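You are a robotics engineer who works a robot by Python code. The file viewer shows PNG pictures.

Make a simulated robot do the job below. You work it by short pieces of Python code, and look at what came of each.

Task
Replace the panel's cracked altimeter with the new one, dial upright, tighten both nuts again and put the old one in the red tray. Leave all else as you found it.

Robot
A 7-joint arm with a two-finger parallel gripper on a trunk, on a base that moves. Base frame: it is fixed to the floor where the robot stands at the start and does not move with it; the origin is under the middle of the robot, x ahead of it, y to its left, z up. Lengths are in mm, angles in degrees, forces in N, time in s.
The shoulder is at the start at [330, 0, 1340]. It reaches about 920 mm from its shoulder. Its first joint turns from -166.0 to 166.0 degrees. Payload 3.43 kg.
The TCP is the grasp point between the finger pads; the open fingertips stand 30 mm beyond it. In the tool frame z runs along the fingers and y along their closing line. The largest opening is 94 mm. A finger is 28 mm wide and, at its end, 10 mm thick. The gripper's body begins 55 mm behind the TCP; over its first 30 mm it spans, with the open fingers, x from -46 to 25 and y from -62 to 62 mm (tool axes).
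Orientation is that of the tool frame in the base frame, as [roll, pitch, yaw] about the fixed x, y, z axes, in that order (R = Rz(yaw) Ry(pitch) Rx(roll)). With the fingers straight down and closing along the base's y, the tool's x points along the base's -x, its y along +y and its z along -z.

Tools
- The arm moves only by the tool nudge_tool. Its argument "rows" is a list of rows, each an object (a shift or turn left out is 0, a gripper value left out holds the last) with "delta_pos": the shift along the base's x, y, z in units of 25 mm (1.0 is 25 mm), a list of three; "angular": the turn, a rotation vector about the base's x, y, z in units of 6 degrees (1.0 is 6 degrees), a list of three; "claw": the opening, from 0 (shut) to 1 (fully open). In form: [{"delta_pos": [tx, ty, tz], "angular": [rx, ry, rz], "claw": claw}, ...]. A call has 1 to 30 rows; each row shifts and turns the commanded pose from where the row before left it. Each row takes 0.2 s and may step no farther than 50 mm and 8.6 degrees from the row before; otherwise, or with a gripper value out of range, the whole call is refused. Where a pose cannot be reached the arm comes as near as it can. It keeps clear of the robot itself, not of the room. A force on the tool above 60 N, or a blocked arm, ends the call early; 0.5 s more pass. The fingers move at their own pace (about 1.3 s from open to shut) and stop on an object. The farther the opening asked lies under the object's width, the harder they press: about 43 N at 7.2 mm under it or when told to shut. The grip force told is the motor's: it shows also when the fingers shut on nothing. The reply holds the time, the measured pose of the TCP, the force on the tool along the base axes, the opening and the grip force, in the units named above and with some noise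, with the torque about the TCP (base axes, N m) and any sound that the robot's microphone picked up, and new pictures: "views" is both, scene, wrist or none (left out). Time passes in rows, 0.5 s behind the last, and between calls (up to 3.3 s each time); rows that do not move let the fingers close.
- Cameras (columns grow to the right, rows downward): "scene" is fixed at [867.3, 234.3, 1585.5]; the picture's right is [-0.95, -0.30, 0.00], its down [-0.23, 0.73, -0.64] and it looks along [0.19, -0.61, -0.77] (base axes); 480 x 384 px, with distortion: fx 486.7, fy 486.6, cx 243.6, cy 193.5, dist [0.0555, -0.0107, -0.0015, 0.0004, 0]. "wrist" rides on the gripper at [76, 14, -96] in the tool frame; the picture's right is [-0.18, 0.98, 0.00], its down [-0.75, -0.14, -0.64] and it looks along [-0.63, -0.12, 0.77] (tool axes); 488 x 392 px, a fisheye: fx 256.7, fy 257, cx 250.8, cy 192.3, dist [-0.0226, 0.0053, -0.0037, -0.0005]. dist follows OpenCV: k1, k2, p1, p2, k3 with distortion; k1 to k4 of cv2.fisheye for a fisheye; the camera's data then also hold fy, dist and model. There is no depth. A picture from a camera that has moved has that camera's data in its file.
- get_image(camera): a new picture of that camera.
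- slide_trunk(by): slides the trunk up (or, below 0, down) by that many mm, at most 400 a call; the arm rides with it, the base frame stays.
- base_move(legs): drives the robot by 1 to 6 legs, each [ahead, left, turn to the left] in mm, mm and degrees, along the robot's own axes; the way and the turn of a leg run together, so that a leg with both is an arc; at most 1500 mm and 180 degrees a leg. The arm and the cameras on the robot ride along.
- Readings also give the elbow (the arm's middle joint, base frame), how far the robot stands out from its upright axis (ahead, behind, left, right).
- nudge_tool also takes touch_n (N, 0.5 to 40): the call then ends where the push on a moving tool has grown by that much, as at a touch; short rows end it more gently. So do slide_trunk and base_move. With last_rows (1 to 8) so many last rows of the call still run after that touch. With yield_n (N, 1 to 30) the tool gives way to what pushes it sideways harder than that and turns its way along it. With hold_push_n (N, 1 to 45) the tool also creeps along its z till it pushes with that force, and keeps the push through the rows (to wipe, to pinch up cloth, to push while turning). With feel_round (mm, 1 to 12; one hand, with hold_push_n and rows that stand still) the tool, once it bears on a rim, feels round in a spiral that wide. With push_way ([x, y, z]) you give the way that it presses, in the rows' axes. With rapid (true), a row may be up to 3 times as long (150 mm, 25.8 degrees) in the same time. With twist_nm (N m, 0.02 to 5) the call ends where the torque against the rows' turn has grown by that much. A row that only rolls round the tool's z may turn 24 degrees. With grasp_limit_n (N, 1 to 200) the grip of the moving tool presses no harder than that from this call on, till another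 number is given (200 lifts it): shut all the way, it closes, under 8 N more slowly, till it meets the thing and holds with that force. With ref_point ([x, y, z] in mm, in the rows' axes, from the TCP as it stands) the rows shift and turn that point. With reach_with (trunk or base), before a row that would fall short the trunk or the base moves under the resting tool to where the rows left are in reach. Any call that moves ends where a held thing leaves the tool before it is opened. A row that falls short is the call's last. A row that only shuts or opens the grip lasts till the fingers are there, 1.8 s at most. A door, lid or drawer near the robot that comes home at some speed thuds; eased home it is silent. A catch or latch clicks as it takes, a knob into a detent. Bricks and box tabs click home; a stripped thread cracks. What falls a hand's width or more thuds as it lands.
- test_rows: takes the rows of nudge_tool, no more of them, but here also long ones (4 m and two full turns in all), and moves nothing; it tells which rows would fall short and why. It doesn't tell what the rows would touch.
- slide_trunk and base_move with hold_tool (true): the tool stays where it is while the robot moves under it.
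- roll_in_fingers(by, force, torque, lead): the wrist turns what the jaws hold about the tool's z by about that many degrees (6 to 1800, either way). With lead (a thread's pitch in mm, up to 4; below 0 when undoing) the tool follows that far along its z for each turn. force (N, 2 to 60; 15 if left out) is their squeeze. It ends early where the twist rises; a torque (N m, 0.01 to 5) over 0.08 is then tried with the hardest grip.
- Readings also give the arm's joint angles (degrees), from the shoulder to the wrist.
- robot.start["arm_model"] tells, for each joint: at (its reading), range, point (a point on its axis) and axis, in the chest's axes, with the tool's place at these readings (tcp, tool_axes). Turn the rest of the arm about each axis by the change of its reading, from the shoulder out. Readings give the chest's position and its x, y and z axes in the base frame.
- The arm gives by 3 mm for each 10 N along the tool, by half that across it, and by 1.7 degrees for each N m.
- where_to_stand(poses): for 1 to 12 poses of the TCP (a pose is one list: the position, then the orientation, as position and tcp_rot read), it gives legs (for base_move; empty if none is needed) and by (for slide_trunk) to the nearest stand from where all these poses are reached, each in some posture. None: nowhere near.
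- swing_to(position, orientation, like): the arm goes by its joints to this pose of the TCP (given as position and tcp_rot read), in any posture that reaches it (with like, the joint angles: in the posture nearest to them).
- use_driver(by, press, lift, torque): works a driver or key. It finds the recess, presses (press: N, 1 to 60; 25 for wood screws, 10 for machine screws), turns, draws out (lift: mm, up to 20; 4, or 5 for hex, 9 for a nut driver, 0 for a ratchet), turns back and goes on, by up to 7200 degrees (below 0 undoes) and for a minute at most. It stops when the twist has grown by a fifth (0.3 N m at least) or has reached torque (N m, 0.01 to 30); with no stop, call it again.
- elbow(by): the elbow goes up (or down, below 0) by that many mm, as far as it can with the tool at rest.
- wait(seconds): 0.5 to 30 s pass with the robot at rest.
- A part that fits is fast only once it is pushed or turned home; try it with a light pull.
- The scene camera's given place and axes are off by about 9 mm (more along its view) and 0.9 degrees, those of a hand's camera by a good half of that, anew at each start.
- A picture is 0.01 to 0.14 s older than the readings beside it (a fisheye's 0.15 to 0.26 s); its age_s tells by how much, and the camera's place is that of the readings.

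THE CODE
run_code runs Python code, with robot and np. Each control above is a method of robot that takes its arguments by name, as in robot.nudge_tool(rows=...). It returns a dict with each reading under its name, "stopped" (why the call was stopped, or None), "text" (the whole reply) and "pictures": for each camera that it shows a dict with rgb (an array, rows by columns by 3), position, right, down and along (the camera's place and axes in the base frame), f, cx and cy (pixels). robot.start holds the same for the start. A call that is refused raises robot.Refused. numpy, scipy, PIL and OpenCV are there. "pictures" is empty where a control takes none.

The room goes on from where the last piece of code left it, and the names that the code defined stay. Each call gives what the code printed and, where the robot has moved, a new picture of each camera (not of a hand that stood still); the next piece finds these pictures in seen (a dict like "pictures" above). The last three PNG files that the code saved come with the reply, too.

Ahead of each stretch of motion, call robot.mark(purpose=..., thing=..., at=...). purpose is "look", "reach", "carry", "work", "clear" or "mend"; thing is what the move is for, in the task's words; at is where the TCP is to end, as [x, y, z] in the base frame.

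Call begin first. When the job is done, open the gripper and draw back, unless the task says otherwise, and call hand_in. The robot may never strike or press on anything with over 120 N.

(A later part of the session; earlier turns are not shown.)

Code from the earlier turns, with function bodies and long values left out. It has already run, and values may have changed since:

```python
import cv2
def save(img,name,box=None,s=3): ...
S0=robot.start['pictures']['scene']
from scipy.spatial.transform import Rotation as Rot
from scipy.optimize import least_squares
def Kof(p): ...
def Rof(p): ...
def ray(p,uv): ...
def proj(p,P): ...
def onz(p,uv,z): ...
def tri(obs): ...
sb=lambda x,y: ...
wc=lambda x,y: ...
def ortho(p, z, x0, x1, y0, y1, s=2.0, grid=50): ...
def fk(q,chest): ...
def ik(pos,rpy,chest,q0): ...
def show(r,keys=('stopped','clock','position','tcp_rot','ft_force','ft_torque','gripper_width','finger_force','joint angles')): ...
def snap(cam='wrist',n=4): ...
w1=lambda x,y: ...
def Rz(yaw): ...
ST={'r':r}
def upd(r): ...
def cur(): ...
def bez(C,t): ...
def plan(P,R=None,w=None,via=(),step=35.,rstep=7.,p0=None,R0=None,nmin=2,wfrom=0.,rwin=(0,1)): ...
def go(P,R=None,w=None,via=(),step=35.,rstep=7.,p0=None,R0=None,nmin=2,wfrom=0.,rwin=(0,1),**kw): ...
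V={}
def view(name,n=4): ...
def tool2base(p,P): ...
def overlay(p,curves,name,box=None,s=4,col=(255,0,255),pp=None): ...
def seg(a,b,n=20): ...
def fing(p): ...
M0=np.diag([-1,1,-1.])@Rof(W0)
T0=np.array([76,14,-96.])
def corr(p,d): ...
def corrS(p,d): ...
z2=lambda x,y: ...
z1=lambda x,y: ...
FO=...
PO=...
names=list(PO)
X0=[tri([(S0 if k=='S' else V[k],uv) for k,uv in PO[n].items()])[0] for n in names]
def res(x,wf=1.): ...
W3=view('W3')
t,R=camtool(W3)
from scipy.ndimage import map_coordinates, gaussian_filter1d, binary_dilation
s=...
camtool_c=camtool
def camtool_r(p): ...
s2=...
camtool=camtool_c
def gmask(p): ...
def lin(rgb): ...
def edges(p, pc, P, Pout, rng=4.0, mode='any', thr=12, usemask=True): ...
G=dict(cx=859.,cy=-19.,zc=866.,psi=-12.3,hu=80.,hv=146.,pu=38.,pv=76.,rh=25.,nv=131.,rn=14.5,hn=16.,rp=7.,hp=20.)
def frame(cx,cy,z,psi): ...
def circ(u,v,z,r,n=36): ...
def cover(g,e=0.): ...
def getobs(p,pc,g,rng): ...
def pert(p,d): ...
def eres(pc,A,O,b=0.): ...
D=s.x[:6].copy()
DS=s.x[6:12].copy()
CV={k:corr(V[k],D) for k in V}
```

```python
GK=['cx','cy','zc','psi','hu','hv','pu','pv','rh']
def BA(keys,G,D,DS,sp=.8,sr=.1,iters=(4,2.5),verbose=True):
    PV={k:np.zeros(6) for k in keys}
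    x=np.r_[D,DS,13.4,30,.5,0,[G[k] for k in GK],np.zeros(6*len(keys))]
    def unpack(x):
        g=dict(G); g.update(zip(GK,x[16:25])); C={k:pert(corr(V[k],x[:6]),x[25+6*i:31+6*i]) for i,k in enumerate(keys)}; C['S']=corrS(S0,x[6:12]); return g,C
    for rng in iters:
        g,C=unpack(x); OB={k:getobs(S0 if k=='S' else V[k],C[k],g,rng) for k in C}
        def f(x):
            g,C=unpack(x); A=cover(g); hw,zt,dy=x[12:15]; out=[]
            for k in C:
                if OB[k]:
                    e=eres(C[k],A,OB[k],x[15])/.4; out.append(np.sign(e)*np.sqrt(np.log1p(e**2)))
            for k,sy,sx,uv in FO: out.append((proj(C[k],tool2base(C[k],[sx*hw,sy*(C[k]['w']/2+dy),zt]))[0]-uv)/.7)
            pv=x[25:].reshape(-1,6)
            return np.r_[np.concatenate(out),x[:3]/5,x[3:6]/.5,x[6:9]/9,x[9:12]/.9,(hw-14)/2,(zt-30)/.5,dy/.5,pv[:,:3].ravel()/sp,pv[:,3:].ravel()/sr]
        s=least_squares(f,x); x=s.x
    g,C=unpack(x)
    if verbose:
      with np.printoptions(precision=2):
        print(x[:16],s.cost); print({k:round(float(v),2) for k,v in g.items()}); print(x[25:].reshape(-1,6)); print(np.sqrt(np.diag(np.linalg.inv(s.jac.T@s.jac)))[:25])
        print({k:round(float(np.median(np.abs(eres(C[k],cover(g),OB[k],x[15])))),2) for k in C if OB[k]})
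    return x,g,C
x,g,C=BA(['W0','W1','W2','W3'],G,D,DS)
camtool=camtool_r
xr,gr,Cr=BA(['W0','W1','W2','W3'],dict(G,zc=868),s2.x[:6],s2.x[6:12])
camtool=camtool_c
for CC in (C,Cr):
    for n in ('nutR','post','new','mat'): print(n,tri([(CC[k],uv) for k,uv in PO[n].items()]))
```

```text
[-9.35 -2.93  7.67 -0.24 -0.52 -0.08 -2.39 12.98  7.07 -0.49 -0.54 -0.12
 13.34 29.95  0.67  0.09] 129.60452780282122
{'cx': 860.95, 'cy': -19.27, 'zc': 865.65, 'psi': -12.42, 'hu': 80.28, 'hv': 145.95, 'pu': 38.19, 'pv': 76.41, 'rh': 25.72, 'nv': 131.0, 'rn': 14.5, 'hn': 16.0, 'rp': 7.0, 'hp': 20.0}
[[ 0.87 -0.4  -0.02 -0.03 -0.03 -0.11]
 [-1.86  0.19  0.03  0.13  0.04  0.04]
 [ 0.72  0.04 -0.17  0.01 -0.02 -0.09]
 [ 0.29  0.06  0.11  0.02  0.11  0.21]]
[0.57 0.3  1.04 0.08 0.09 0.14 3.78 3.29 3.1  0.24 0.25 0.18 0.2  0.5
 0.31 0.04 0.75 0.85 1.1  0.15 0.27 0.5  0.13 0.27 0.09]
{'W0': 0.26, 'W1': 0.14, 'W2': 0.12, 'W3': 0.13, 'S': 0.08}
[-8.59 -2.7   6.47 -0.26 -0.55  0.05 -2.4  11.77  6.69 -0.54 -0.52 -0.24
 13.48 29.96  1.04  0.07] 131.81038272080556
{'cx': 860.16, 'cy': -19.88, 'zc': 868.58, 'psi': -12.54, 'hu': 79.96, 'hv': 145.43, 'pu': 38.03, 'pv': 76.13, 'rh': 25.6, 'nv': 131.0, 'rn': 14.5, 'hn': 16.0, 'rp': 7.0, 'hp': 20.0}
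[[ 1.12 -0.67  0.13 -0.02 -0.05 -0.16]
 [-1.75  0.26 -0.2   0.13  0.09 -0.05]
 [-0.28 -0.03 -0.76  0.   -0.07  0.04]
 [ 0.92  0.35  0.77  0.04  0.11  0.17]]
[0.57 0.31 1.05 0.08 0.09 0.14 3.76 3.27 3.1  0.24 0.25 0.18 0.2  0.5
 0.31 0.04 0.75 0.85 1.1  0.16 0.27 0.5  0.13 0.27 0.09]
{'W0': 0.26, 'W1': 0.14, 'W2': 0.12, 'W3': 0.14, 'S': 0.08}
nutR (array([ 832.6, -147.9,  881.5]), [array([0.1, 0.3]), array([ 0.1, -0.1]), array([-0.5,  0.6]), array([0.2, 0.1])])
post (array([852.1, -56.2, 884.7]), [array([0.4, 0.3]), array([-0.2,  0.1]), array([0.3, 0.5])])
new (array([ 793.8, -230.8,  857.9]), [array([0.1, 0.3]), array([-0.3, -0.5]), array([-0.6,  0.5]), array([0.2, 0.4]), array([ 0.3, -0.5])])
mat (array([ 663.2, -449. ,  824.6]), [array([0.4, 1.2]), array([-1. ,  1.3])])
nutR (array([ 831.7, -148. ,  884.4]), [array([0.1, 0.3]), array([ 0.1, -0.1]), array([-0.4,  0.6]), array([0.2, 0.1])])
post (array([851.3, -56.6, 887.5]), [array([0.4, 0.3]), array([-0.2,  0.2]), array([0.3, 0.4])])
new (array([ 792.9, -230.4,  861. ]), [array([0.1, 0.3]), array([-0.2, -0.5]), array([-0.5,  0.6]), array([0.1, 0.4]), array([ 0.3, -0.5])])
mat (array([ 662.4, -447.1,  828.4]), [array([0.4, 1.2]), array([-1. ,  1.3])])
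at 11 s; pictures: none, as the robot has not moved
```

```python
G=dict(gr); G.update(hu=80,hv=145.3,pu=38,pv=76,rh=25.55); D=(x[:6]+xr[:6])/2; DS=xr[6:12].copy()
def rel(d,w=None,n=None,rot=(0,0,0),step=25.,tail=(),quiet=False,**kw):
    d=np.array(d,float); rot=np.array(rot,float)
    n=n or int(max(1,np.ceil(np.linalg.norm(d)*1.5/step),np.ceil(np.linalg.norm(rot)*1.5/8.4)))
    t=np.linspace(0,1,n+1); u=np.diff(3*t**2-2*t**3)
    rows=[dict(delta_pos=(d*k/25).tolist(),angular=(rot*k/6).tolist()) for k in u]
    if w is not None: rows[0]['claw']=w/94.
    r=upd(robot.nudge_tool(rows=rows+list(tail),**kw))
    if not quiet: show(r)
    return r
r=rel([1.1,-1.7,-25.3],w=40,n=5,touch_n=6)
if not r['stopped']:
    r=upd(robot.nudge_tool(rows=[{'claw':0},{},{}])); show(r)
W4=view('W4'); save(W4['rgb'],'a.png',(150,60,350,240),6)
```

```text
{'stopped': None, 'clock': 12.9, 'position': [831.9, -147.0, 900.5], 'tcp_rot': [179.9, 0.1, 77.8], 'ft_force': [-0.4, 0.1, -0.3], 'ft_torque': [-0.01, 0.0, 0.0], 'gripper_width': 39.7, 'finger_force': 0.0, 'joint angles': [-37.4, 80.1, 122.7, 114.3, -65.6, -65.4, 17.1], "joints allow a turn about the tool's z of": [170.0, -240.0]}
{'stopped': None, 'clock': 14.1, 'position': [831.9, -146.9, 900.1], 'tcp_rot': [179.9, 0.1, 77.8], 'ft_force': [-1.1, 0.8, -1.3], 'mean force': [-0.43, -0.21, 0.02], 'ft_torque': [0.0, 0.06, 0.02], 'gripper_width': 28.9, 'finger_force': 42.4, 'joint angles': [-37.4, 80.1, 122.7, 114.2, -65.6, -65.4, 17.1], "joints allow a turn about the tool's z of": [170.0, -240.0]}
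at 14 s; pictures: scene, wrist, a.png
```

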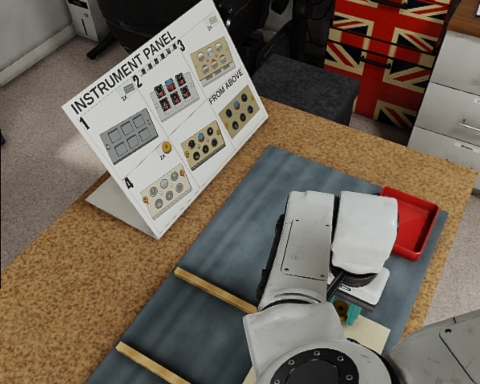

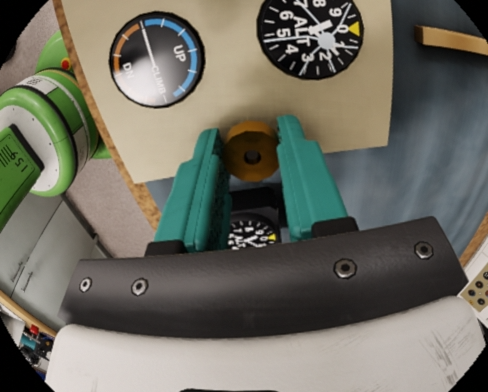

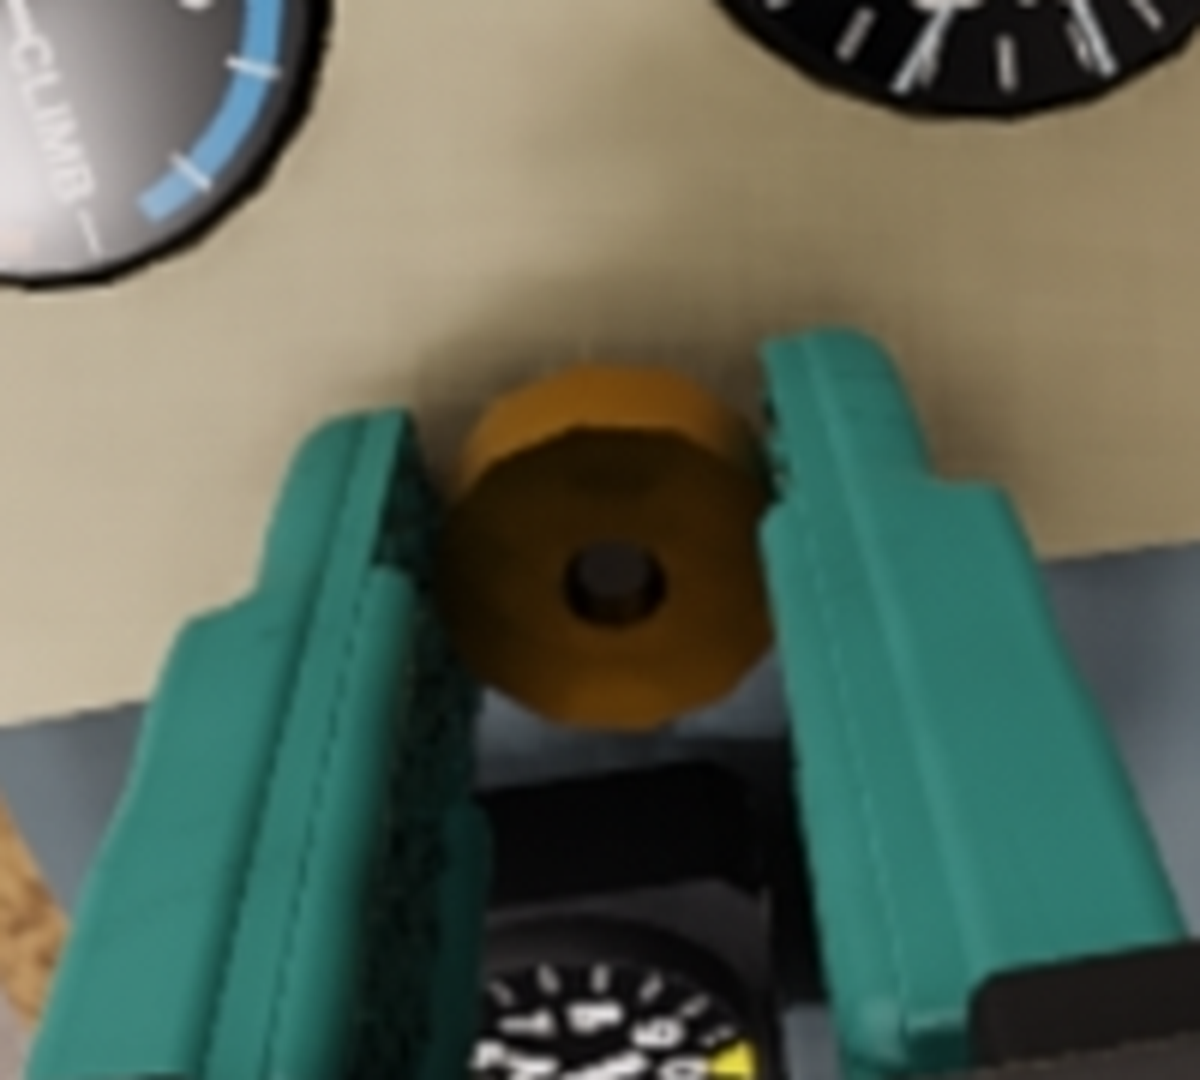

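```python
def toolcam(p,d=None):
    d=D if d is None else d
    q=dict(p); Rc=Rot.from_rotvec(d[3:6],degrees=True).as_matrix()@M0
    q['position']=T0+d[:3]; q['right'],q['down'],q['along']=Rc.T; q['tcp']=np.zeros(3); q['R']=np.eye(3); return q
def locate(p,g=None,model=None,rngs=(5,3,2),mode='down',thr=18,sr=.15):
    g=g or G; model=model or cover
    pc=corr(p,D); d=np.array([0,0,1.5,0,0,0]); A=model(g);B=model(g,.5)
    for rng in rngs:
        c=pert(pc,d); O={}
        for k in A:
            I,U,N=edges(p,c,A[k],B[k],rng,mode,thr)
            if len(I): O[k]=(I,U,N)
        def f(d):
            e=eres(pert(pc,d),A,O,.08)/.4; return np.r_[np.sign(e)*np.sqrt(np.log1p(e**2)),d[:3]/3,d[3:]/sr]
        d=least_squares(f,d).x
    c=pert(pc,d)
    with np.printoptions(precision=2): print('tcp by picture',c['tcp'],Rot.from_matrix(c['R']).as_euler('xyz',degrees=True),'reading',p['tcp'],'corr to camdata',d,'n',sum(len(o[0]) for o in O.values()),'res',np.median(np.abs(eres(c,A,O,.08))).round(2))
    return c
c4=locate(W4)
z6=lambda x,y:(150+x/6-.5,60+y/6-.5)
print(onz(c4,z6(614,584),G['zc']+16))
robot.mark(purpose='work',thing='right nut',at=[832,-147,903])
r=rel([0,0,0],rot=[0,0,4],n=2)
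```

```text
tcp by picture [ 831.71 -148.25  901.33] [-179.95    0.09   77.71] reading [ 831.9 -146.9  900.1] corr to camdata [ 0.78  0.63  1.71  0.02  0.06 -0.08] n 99 res 0.15
[[ 831.8 -147.7  884.6]]
{'stopped': None, 'clock': 15.2, 'position': [831.9, -146.9, 900.1], 'tcp_rot': [179.9, 0.0, 81.6], 'ft_force': [-0.6, -1.3, -0.4], 'ft_torque': [0.01, 0.0, -0.02], 'gripper_width': 28.9, 'finger_force': 43.1, 'joint angles': [-37.9, 79.5, 122.2, 114.3, -65.3, -66.2, 13.8], "joints allow a turn about the tool's z of": [170.0, -230.0]}
at 15 s; pictures: scene, wrist
```

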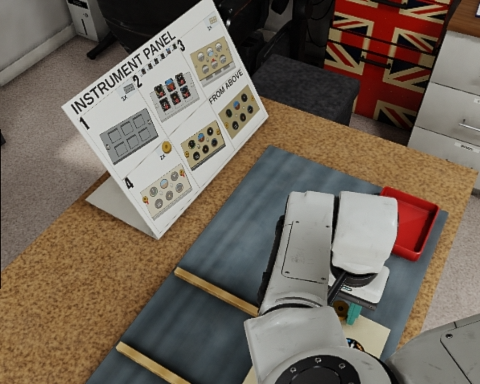

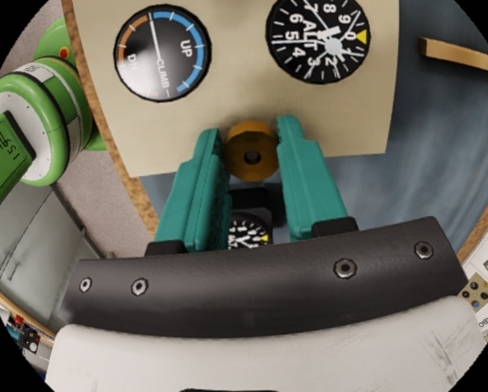

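```python
def roll(deg,dz=0.,per=20.,**kw):
    # deg: about base z (+ = counter-clockwise from above); turned about the tool's own axis
    _,R=cur(); ax=-R.as_matrix()[:,2]
    n=int(np.ceil(abs(deg)/per))+1; u=np.ones(n); u[0]=u[-1]=.5; u/=u.sum()
    rows=[dict(delta_pos=[0,0,dz*k/25],angular=(ax*deg*k/6).tolist()) for k in u]
    r=upd(robot.nudge_tool(rows=rows,**kw)); show(r); return r
r=roll(180,0.7)
W5=view('W5'); c5=locate(W5); save(W5['rgb'],'a.png',(150,60,350,240),6)
```

```text
{'stopped': None, 'clock': 17.6, 'position': [831.2, -147.0, 901.2], 'tcp_rot': [179.9, 0.1, -97.8], 'ft_force': [-2.3, 0.6, -0.3], 'ft_torque': [0.11, 0.08, -0.03], 'gripper_width': 28.9, 'finger_force': 42.8, 'joint angles': [-60.1, 42.6, 101.3, 117.0, -42.9, -102.7, -138.5], "joints allow a turn about the tool's z of": [350.0, -50.0]}
tcp by picture [ 832.83 -148.22  903.79] [179.76   0.04 -97.8 ] reading [ 831.2 -147.   901.2] corr to camdata [ 1.14  0.19  2.92  0.01 -0.03  0.05] n 19 res 0.54
at 18 s; pictures: scene, wrist, a.png
```

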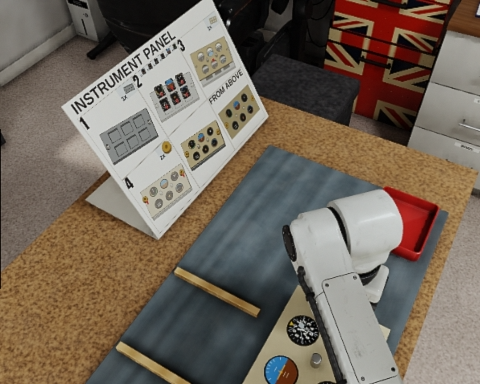

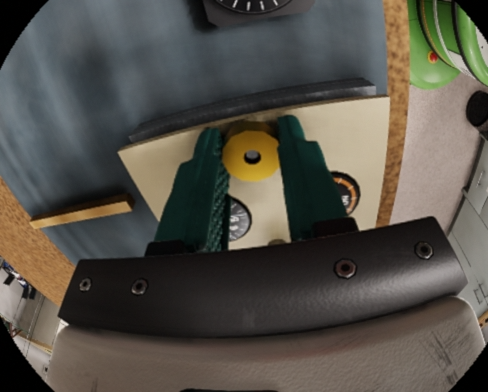

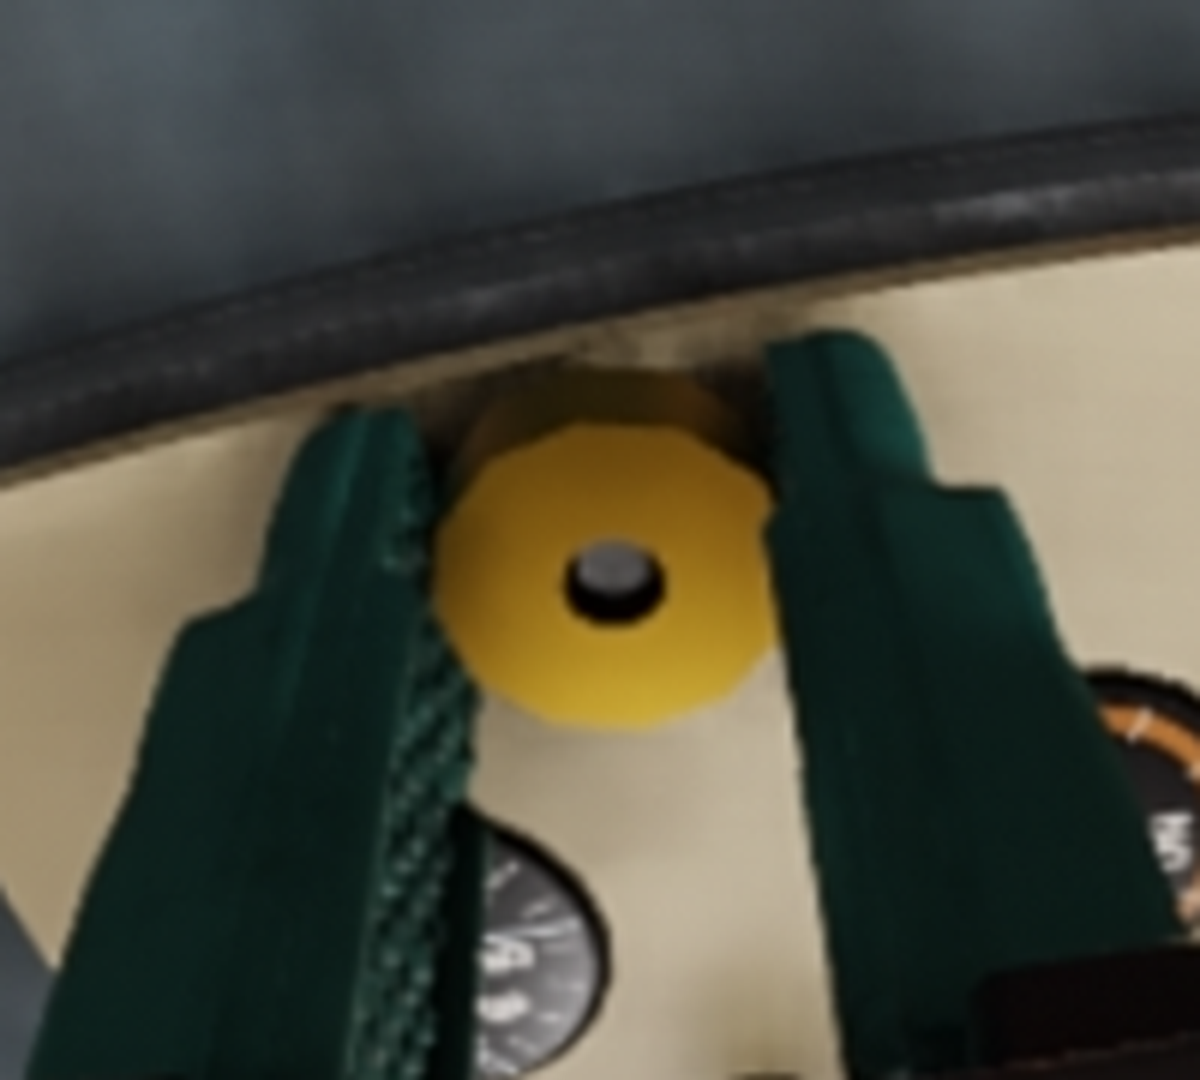

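```python
print(ST['r']['elbow'])
r=upd(robot.roll_in_fingers(by=-1080,lead=-2.0,force=20)); print(r['text'])
W6=view('W6'); save(W6['rgb'],'a.png',(150,60,350,240),6); print(camtool(W6)[0])
```

```text
[681.6, 146.4, 1061.3]
clock: 67.4
position: [830.9, -146.9, 909.0]
tcp_rot: [179.2, 0.7, -92.3]
ft_force: [0.6, 0.1, -0.7]
mean force: [-0.25, -0.58, -2.75]
ft_torque: [0.01, -0.01, -0.01]
gripper_width: 45.3
finger_force: 0.0
joint angles: [-65.6, 30.0, 95.5, 119.2, -32.6, -113.4, -132.0]
elbow: [637.8, 102.2, 1016.7]
trunk travel left (down, up): [-536.0, 74.0]
robot x, y, heading: [200.5, -50.8, -0.1]
stands out: [734.0, 450.0, 325.0, 327.0]
chest position: [529.0, -49.5, 1340.6]
chest axes: [[1.0, 0.0015, -0.0001], [-0.0015, 1.0, 0.0], [0.0001, 0.0, 1.0]]
fingers rolled: -1080.0
strokes: 7
[ 831.1 -149.8  909.2]
at 67 s; pictures: scene, wrist, a.png
```

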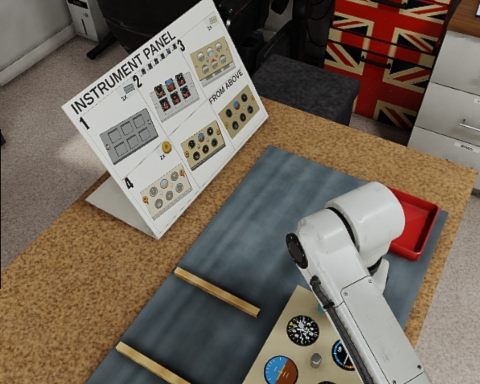

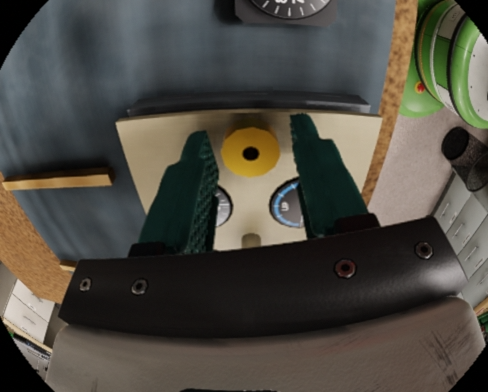

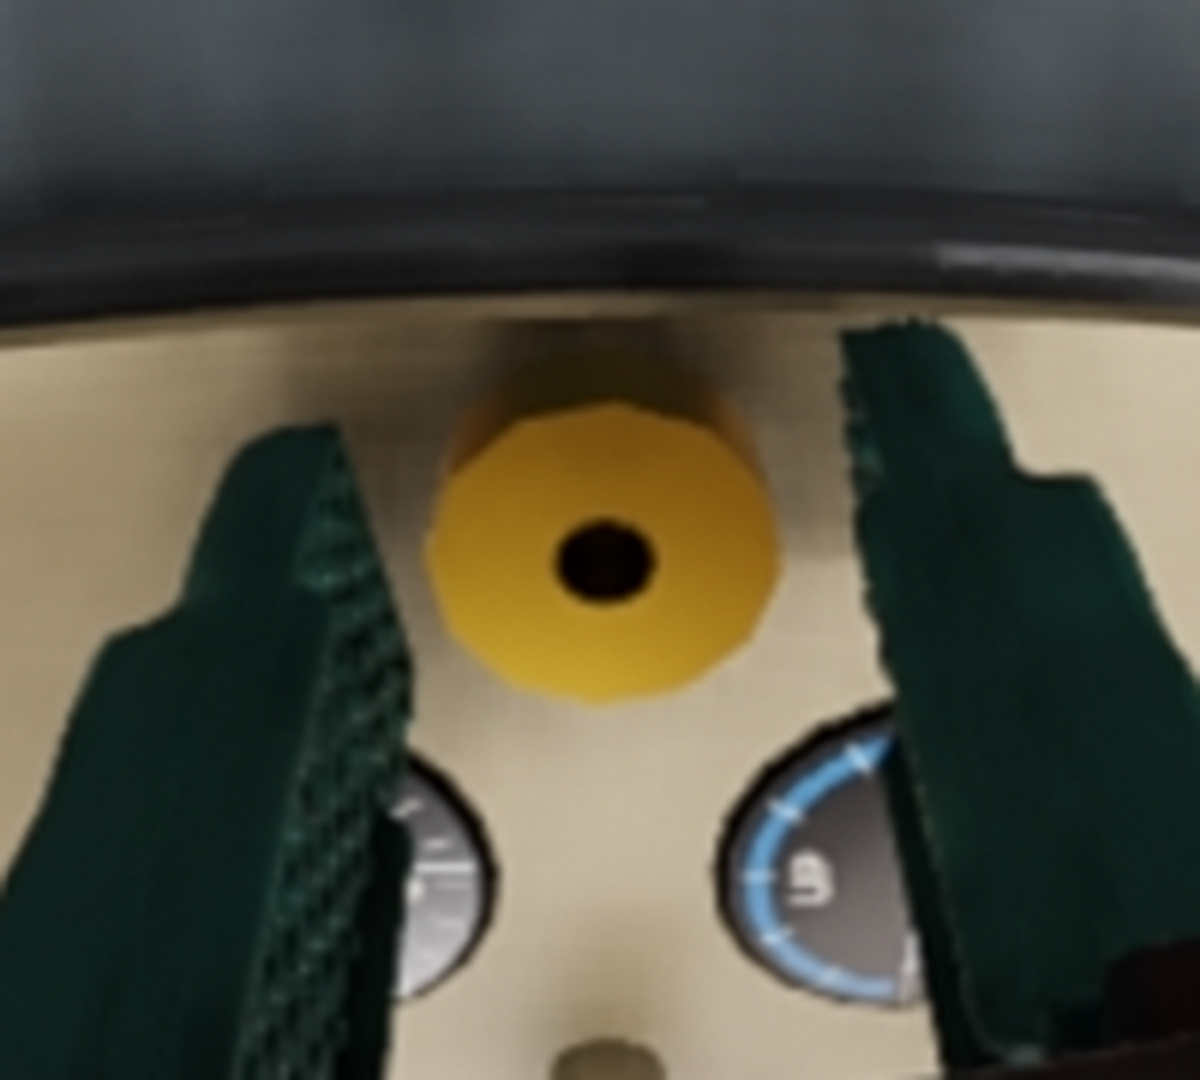

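```python
def poly(u,v,z,r,ph,n=12,m=4):
    a=np.radians(ph)+np.arange(n+1)*2*np.pi/n; Vx=np.c_[u+r*np.cos(a),v+r*np.sin(a),np.full(n+1,z)]
    return np.concatenate([Vx[i]+(Vx[i+1]-Vx[i])*((np.arange(m)+.5)/m)[:,None] for i in range(n)])
def fitshape(p,pc,fn,x0,modes,rngs=(4,2.5,1.5),thr=6,prior=None,usemask=True):
    # fn(x,e)-> list of curves ; modes per curve
    x=np.array(x0,float)
    for rng in rngs:
        A=fn(x,0);B=fn(x,.4); O={}
        for k in range(len(A)):
            I,U,N=edges(p,pc,A[k],B[k],rng,modes[k],thr,usemask)
            if len(I): O[k]=(I,U,N)
        def f(y):
            e=eres(pc,fn(y,0),O)/.3; e=np.sign(e)*np.sqrt(np.log1p(e**2))
            return e if prior is None else np.r_[e,(y-np.array(x0))/np.array(prior)]
        s=least_squares(f,x); x=s.x
    with np.printoptions(precision=2): print('fit',x,'n',[len(o[0]) for o in O.values()],'res',np.median(np.abs(eres(pc,fn(x,0),O))).round(2))
    return x
nutf=lambda x,e:[poly(x[0],x[1],x[2],x[3]+e,x[4]),circ(x[0],x[1],x[2],x[5]-e,24)]
for p,uv,ph in((W5,z6(614,584),15),(W6,z6(605,562),5)):
    tc=toolcam(p); c0=onz(tc,uv,17 if p is W5 else 19)[0]
    fitshape(p,tc,nutf,[*c0,15.3,ph,4.2],['down','down'],prior=[5,5,.01 if p is W5 else 5,3 if p is W5 else .01,30,1])
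    fitshape(p,tc,nutf,[*c0,15.3,ph,4.2],['down','down'],prior=[5,5,5,.01,30,1])
    t,R=camtool(p); print(t,Rot.from_matrix(R).as_euler('xyz',degrees=True))
print(camtool(W4)[0])
save(W6['rgb'],'a.png',(90,0,410,200),5)
```

```text
fit [ 0.31  0.   17.   15.14  1.22  4.17] n [24, 19] res 0.13
fit [-0.38 -0.11 18.09 15.3   1.26  4.21] n [24, 19] res 0.13
[ 831.7 -148.4  900.9] [179.7   0.  -97.8]
fit [-0.98 -0.99 22.71 15.3  13.83  4.19] n [21, 24] res 0.1
fit [-0.98 -0.99 22.71 15.3  13.83  4.19] n [21, 24] res 0.1
[ 831.1 -149.8  909.2] [179.2   0.7 -92.3]
[ 830.9 -148.9  899.6]
at 67 s; pictures: a.png
```

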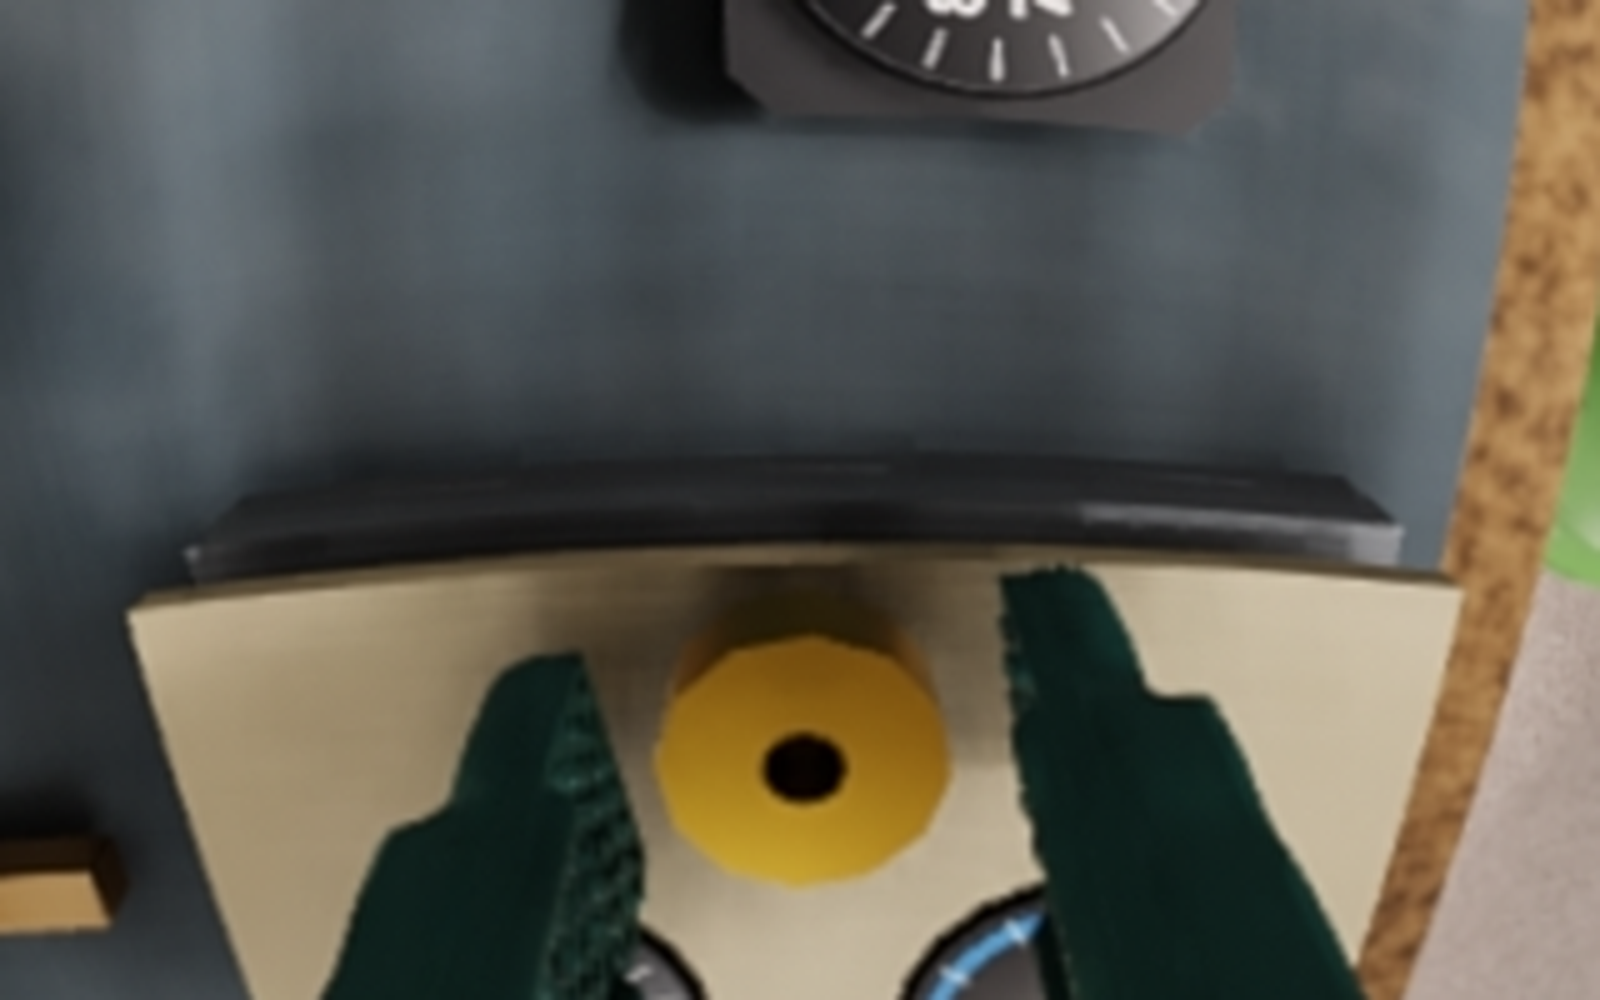

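```python
r=roll(-285,-4.6,per=23)
def nutfit(p,uv=None,z=17.,x0=None):
    tc=toolcam(p)
    if uv is None:
        e=proj(tc,[0,0,z] if x0 is None else x0)[0]; g=cv2.GaussianBlur(p['rgb'][...,0].astype(np.float32)-p['rgb'][...,2].astype(np.float32),(0,0),3)-cv2.GaussianBlur(p['rgb'][...,0].astype(np.float32)-p['rgb'][...,2].astype(np.float32),(0,0),8)
        a,b=int(e[0]),int(e[1]); sub=g[b-11:b+12,a-11:a+12]; j=np.unravel_index(np.argmin(sub),sub.shape); uv=(a-11+j[1],b-11+j[0])
    c0=onz(tc,uv,z)[0]
    f=lambda x,e:[circ(x[0],x[1],x[2],14.8+e,48),circ(x[0],x[1],x[2],4.15-e,24)]
    return fitshape(p,tc,f,c0,[(-.5,0,.7),(-1,0,0)],prior=[5,5,3],thr=3)
W7=view('W7'); save(W7['rgb'],'a.png',(150,60,350,240),6); print(camtool(W7)[0],r['elbow']); n7=nutfit(W7); nutfit(W5); nutfit(W4)
```

```text
{'stopped': None, 'clock': 70.9, 'position': [831.1, -147.7, 903.7], 'tcp_rot': [-179.3, 1.1, -17.5], 'ft_force': [0.6, -0.3, -0.4], 'ft_torque': [-0.02, 0.03, -0.03], 'gripper_width': 45.3, 'finger_force': 0.1, 'joint angles': [-30.4, 87.9, 128.9, 113.3, -70.9, -56.8, 108.2], "joints allow a turn about the tool's z of": [70.0, -330.0]}
[ 833.8 -148.4  902.5] [862.0, 113.0, 1305.0]
fit [-2.11 -0.48 17.59] n [23, 24] res 0.11
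fit [-0.07 -0.11 17.73] n [39, 24] res 0.15
fit [ 0.48  0.03 16.79] n [20, 24] res 0.17
at 71 s; pictures: scene, wrist, a.png
```

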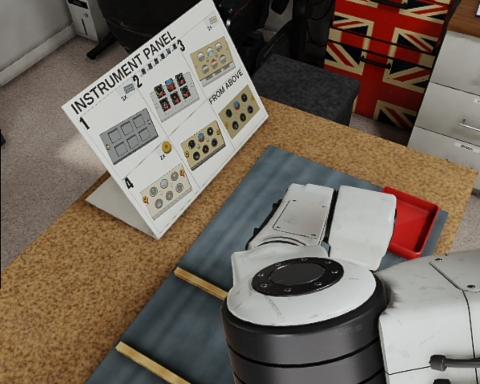

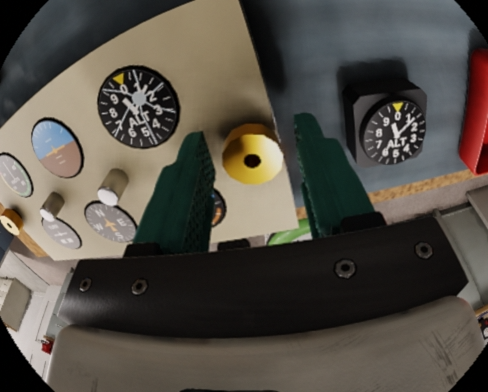

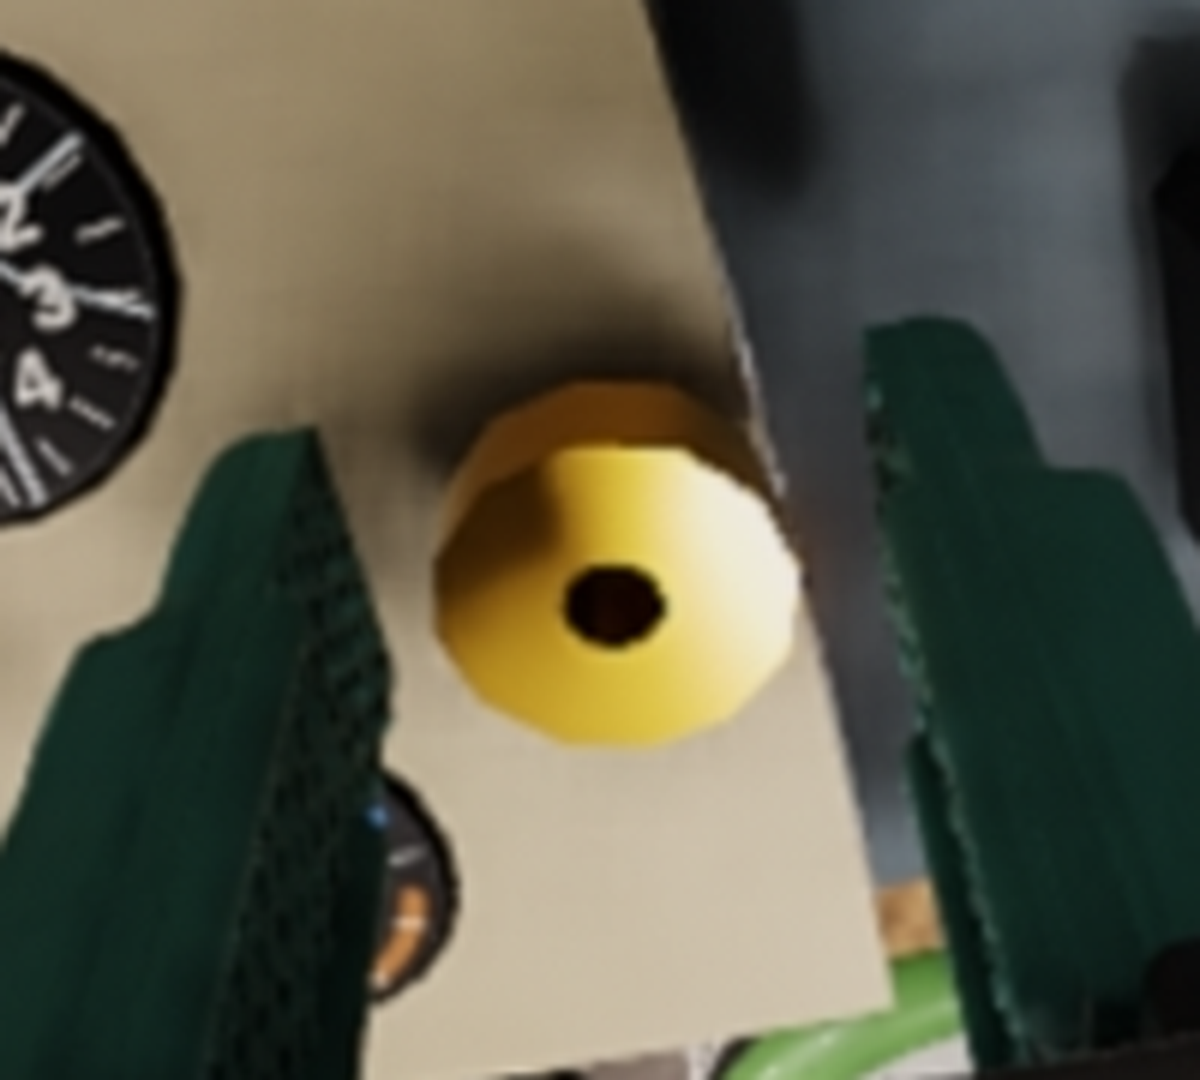

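```python
c7=locate(W7); print('nut top',tool2base(c7,n7))
NR=np.array([831.75,-147.9])
def level(R,yaw=None):
    R=Rot.from_matrix(R) if isinstance(R,np.ndarray) else R
    y=R.as_euler('xyz',degrees=True)[2] if yaw is None else yaw
    return (Rz(y)*R.inv()).as_rotvec(degrees=True)
def roll(deg,dz=0.,per=22.,pre=(),tail=(),quiet=False,**kw):
    n=int(np.ceil(abs(deg)/per))+1; u=np.ones(n); u[0]=u[-1]=.5; u/=u.sum()
    rows=[dict(delta_pos=[0,0,dz*k/25],angular=[0,0,deg*k/6]) for k in u]
    r=upd(robot.nudge_tool(rows=list(pre)+rows+list(tail),**kw))
    if not quiet: show(r)
    return r
nt=tool2base(c7,n7)[0]
d=np.r_[(NR+nt[:2])/2-c7['tcp'][:2],0]; lv=level(c7['R']); print(d,lv)
assert np.linalg.norm(d)<4
r=upd(robot.nudge_tool(rows=[dict(delta_pos=(d/25).tolist(),angular=(lv/6).tolist(),claw=36/94),{'claw':0}])); show(r)
r=roll(240,240/360*1.25+1.0,tail=[{},{},{}])
```

```text
tcp by picture [ 832.13 -148.41  903.7 ] [-179.2     0.96  -17.65] reading [ 831.1 -147.7  903.7] corr to camdata [-1.69 -0.02  1.24 -0.03  0.04 -0.06] n 206 res 0.12
nut top [[ 830.1 -147.   886.2]]
[-1.2  1.   0. ] [-1.1 -0.7  0. ]
{'stopped': None, 'clock': 71.8, 'position': [828.6, -146.9, 901.8], 'tcp_rot': [179.5, 0.1, -17.6], 'ft_force': [-0.7, -0.8, 0.9], 'ft_torque': [0.0, 0.03, 0.02], 'gripper_width': 29.0, 'finger_force': 43.1, 'joint angles': [-31.6, 87.8, 129.0, 114.2, -69.6, -55.7, 108.0], "joints allow a turn about the tool's z of": [70.0, -330.0]}
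{'stopped': None, 'clock': 74.9, 'position': [832.1, -146.2, 905.6], 'tcp_rot': [179.9, -0.1, -137.1], 'ft_force': [3.7, -0.6, -0.2], 'mean force': [3.46, -0.83, -0.07], 'ft_torque': [-0.05, -0.07, 0.02], 'gripper_width': 29.0, 'finger_force': 43.2, 'joint angles': [-59.5, 43.8, 101.2, 117.5, -44.1, -102.4, -100.4], "joints allow a turn about the tool's z of": [310.0, -90.0]}
at 75 s; pictures: scene, wrist
```

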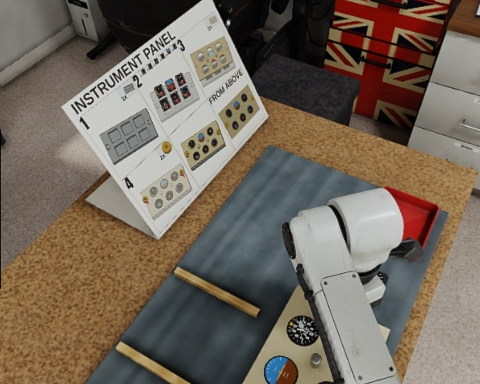

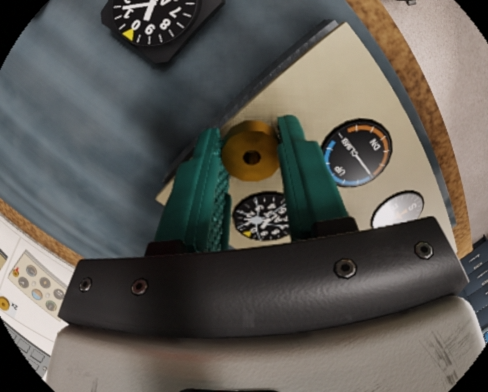

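```python
W8=view('W8'); c8=locate(W8); n8=nutfit(W8); print(tool2base(c8,n8))
r=rel([0.6,-0.1,4],n=3,touch_n=5)
```

```text
tcp by picture [ 832.17 -146.55  906.8 ] [ 179.95    0.02 -137.2 ] reading [ 832.1 -146.2  905.6] corr to camdata [ 0.73  0.27  1.68 -0.07  0.04 -0.09] n 121 res 0.14
fit [ 0.72 -0.17 16.32] n [22, 24] res 0.2
[[ 831.8 -147.1  890.5]]
{'stopped': None, 'clock': 75.9, 'position': [831.6, -146.7, 910.3], 'tcp_rot': [179.7, -0.1, -137.5], 'ft_force': [2.8, -0.8, -1.1], 'ft_torque': [0.02, -0.11, -0.02], 'gripper_width': 29.0, 'finger_force': 42.6, 'joint angles': [-59.3, 44.0, 100.8, 117.7, -44.4, -102.9, -100.2], "joints allow a turn about the tool's z of": [310.0, -90.0]}
at 76 s; pictures: scene, wrist
```

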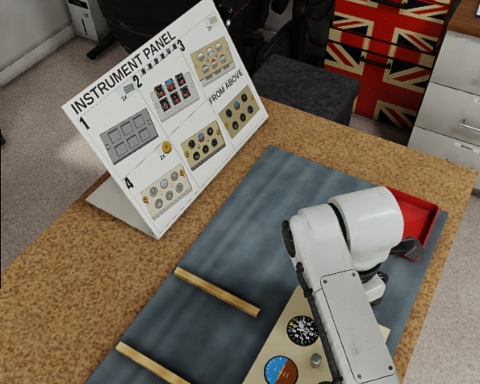

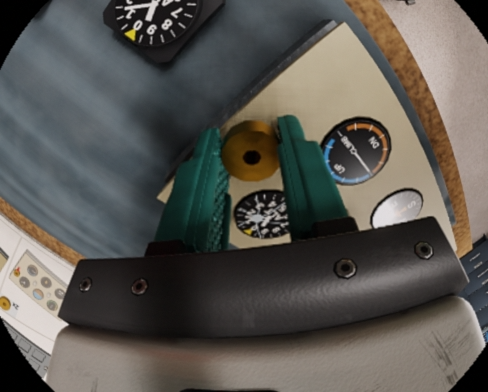

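```python
F=frame(G['cx'],G['cy'],0,G['psi']); PR=F([90,-215,0])[0]; print(PR)
robot.mark(purpose='carry',thing='right nut',at=[PR[0],PR[1],860])
r=rel([0.2,0,12],n=3,touch_n=5)
if not r['stopped']:
    go([PR[0],PR[1],880],Rz(168),via=[[832,-147,960],[PR[0],PR[1],965]],step=25)
    W9=view('W9'); c9=locate(W9); n9=nutfit(W9); save(W9['rgb'],'a.png',None,3)
```

```text
[ 901.3 -249.3    0. ]
{'stopped': None, 'clock': 76.9, 'position': [831.2, -146.7, 920.2], 'tcp_rot': [179.7, -0.1, -137.5], 'ft_force': [0.1, 0.4, -0.8], 'ft_torque': [0.04, 0.0, -0.01], 'gripper_width': 29.0, 'finger_force': 43.4, 'joint angles': [-57.0, 47.8, 101.0, 118.5, -48.2, -101.5, -103.8], "joints allow a turn about the tool's z of": [310.0, -80.0]}
{'stopped': None, 'clock': 79.7, 'position': [900.4, -248.7, 881.4], 'tcp_rot': [179.8, 0.1, 168.0], 'ft_force': [0.7, 0.4, -1.2], 'ft_torque': [-0.02, -0.01, -0.01], 'gripper_width': 29.0, 'finger_force': 43.1, 'joint angles': [-29.1, 55.8, 97.4, 94.3, -55.1, -86.4, -56.7], "joints allow a turn about the tool's z of": [240.0, -150.0]}
tcp by picture [ 901.38 -249.67  882.45] [179.85   0.04 168.02] reading [ 900.4 -248.7  881.4] corr to camdata [-0.1   0.7   3.    0.03  0.01 -0.  ] n 33 res 0.06
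fit [ 1.12 -0.13 15.75] n [23, 24] res 0.15
at 80 s; pictures: scene, wrist, a.png
```

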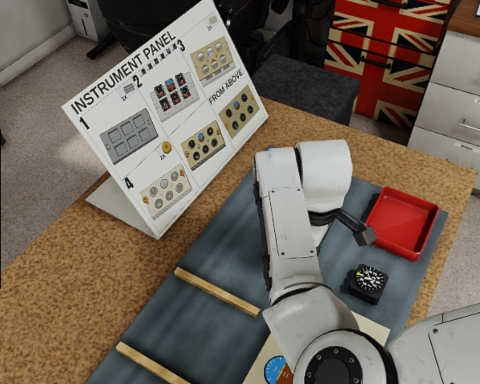

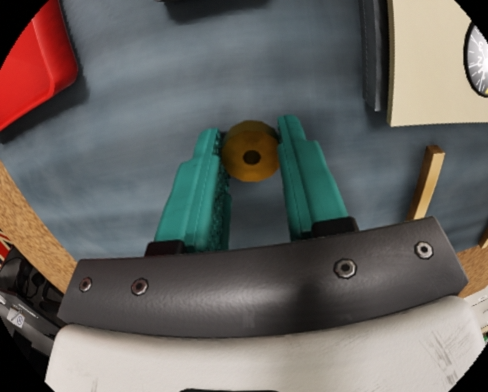

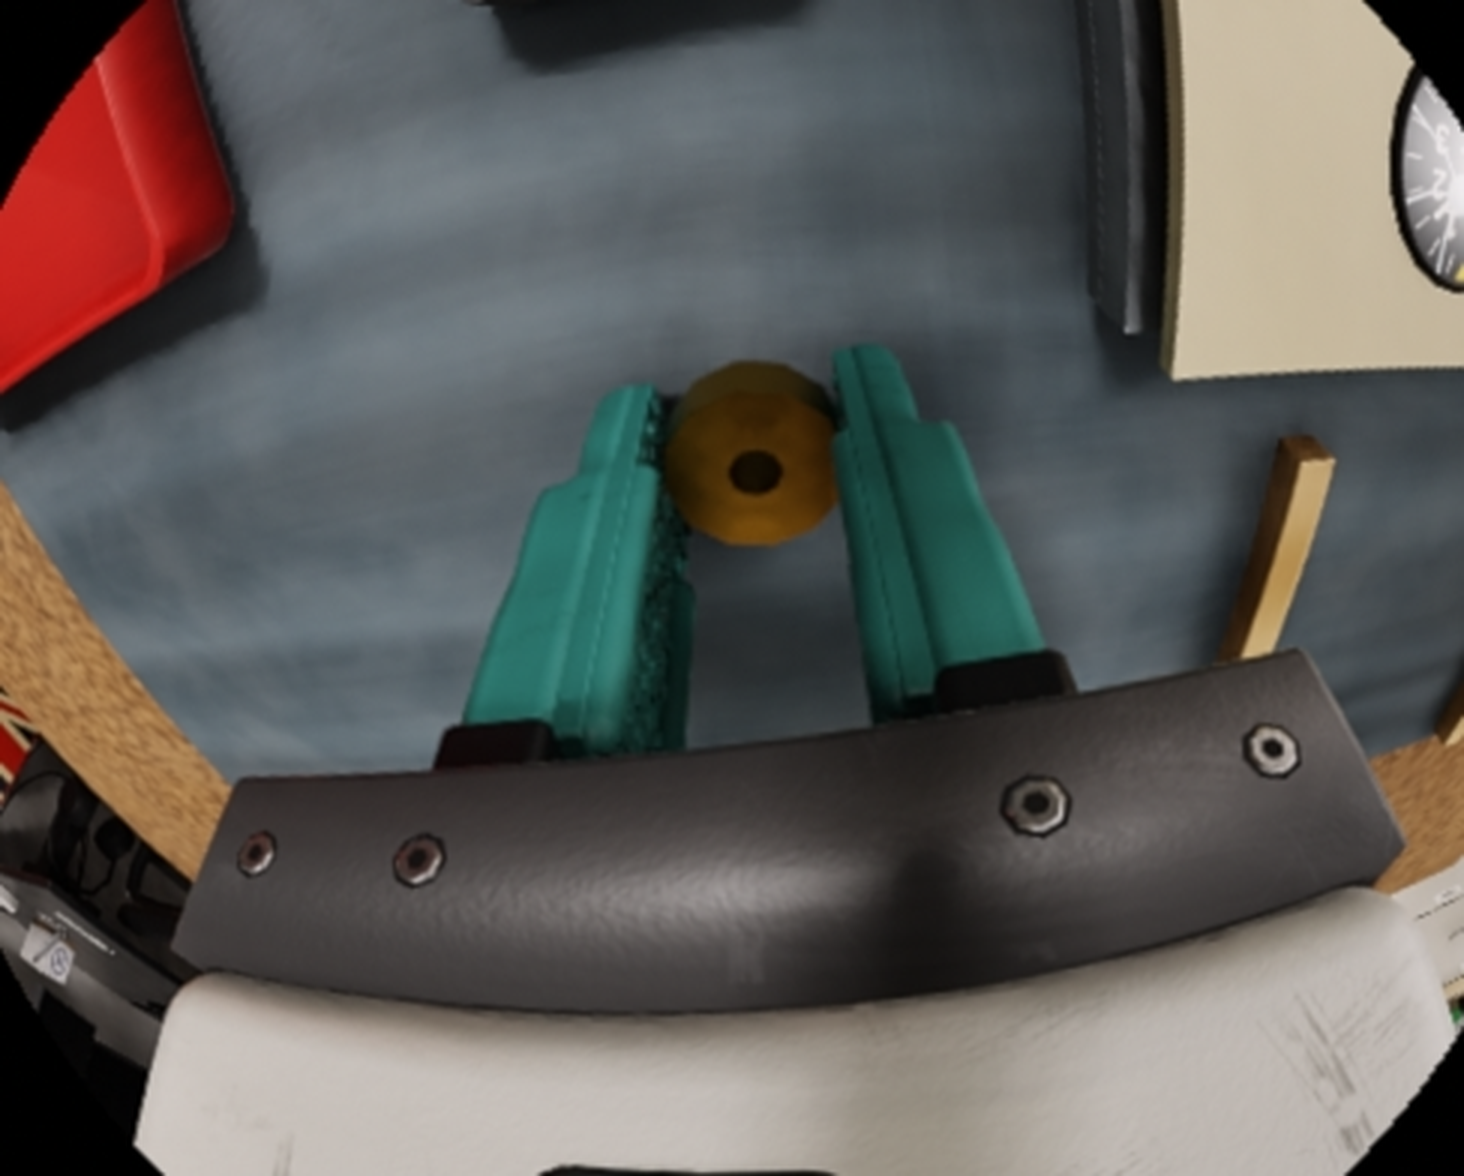

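```python
def down(fast,slow,per=2.,touch=3.,lat=(0,0),**kw):
    rows=[]
    if fast>0:
        n=int(np.ceil(fast/5)); rows+=[{'delta_pos':[lat[0]/n/25,lat[1]/n/25,-fast/n/25]}]*n
    n=int(np.ceil(slow/per)); rows+=[{'delta_pos':[0,0,-slow/n/25]}]*n
    r=upd(robot.nudge_tool(rows=rows,touch_n=touch,**kw)); show(r); return r
r=down(15,20); print(r['text'])
W10=view('W10'); c10=locate(W10)
```

```text
{'stopped': "stopped in row 8: the force on the tool changed by as much as was asked; the commanded pose now lies on the row's line, as far along as the tool got", 'clock': 81.8, 'position': [901.4, -249.0, 860.0], 'tcp_rot': [179.9, 0.1, 168.1], 'ft_force': [-0.4, 0.3, 0.0], 'ft_torque': [0.01, -0.01, 0.02], 'gripper_width': 29.0, 'finger_force': 42.7, 'joint angles': [-29.0, 54.2, 98.2, 91.9, -53.6, -84.6, -55.5], "joints allow a turn about the tool's z of": [240.0, -150.0], 'stopped in row 8': "the force on the tool changed by as much as was asked; the commanded pose now lies on the row's line, as far along as the tool got"}
clock: 81.8
position: [901.4, -249.0, 860.0]
tcp_rot: [179.9, 0.1, 168.1]
ft_force: [-0.4, 0.3, 0.0]
ft_torque: [0.01, -0.01, 0.02]
gripper_width: 29.0
finger_force: 42.7
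joint angles: [-29.0, 54.2, 98.2, 91.9, -53.6, -84.6, -55.5]
elbow: [808.4, 62.5, 1118.4]
joints allow a turn about the tool's z of: [240.0, -150.0]
trunk travel left (down, up): [-536.0, 74.0]
robot x, y, heading: [200.5, -50.8, -0.1]
stands out: [808.0, 450.0, 324.0, 327.0]
chest position: [530.0, -49.3, 1340.9]
chest axes: [[1.0, 0.0014, -0.0002], [-0.0014, 1.0, 0.0], [0.0002, 0.0, 1.0]]
stopped in row 8: the force on the tool changed by as much as was asked; the commanded pose now lies on the row's line, as far along as the tool got
tcp by picture [ 902.73 -249.83  860.51] [179.86   0.02 168.12] reading [ 901.4 -249.   860. ] corr to camdata [ 2.17 -0.69  1.42  0.04 -0.02 -0.04] n 18 res 0.07
at 82 s; pictures: scene, wrist
```

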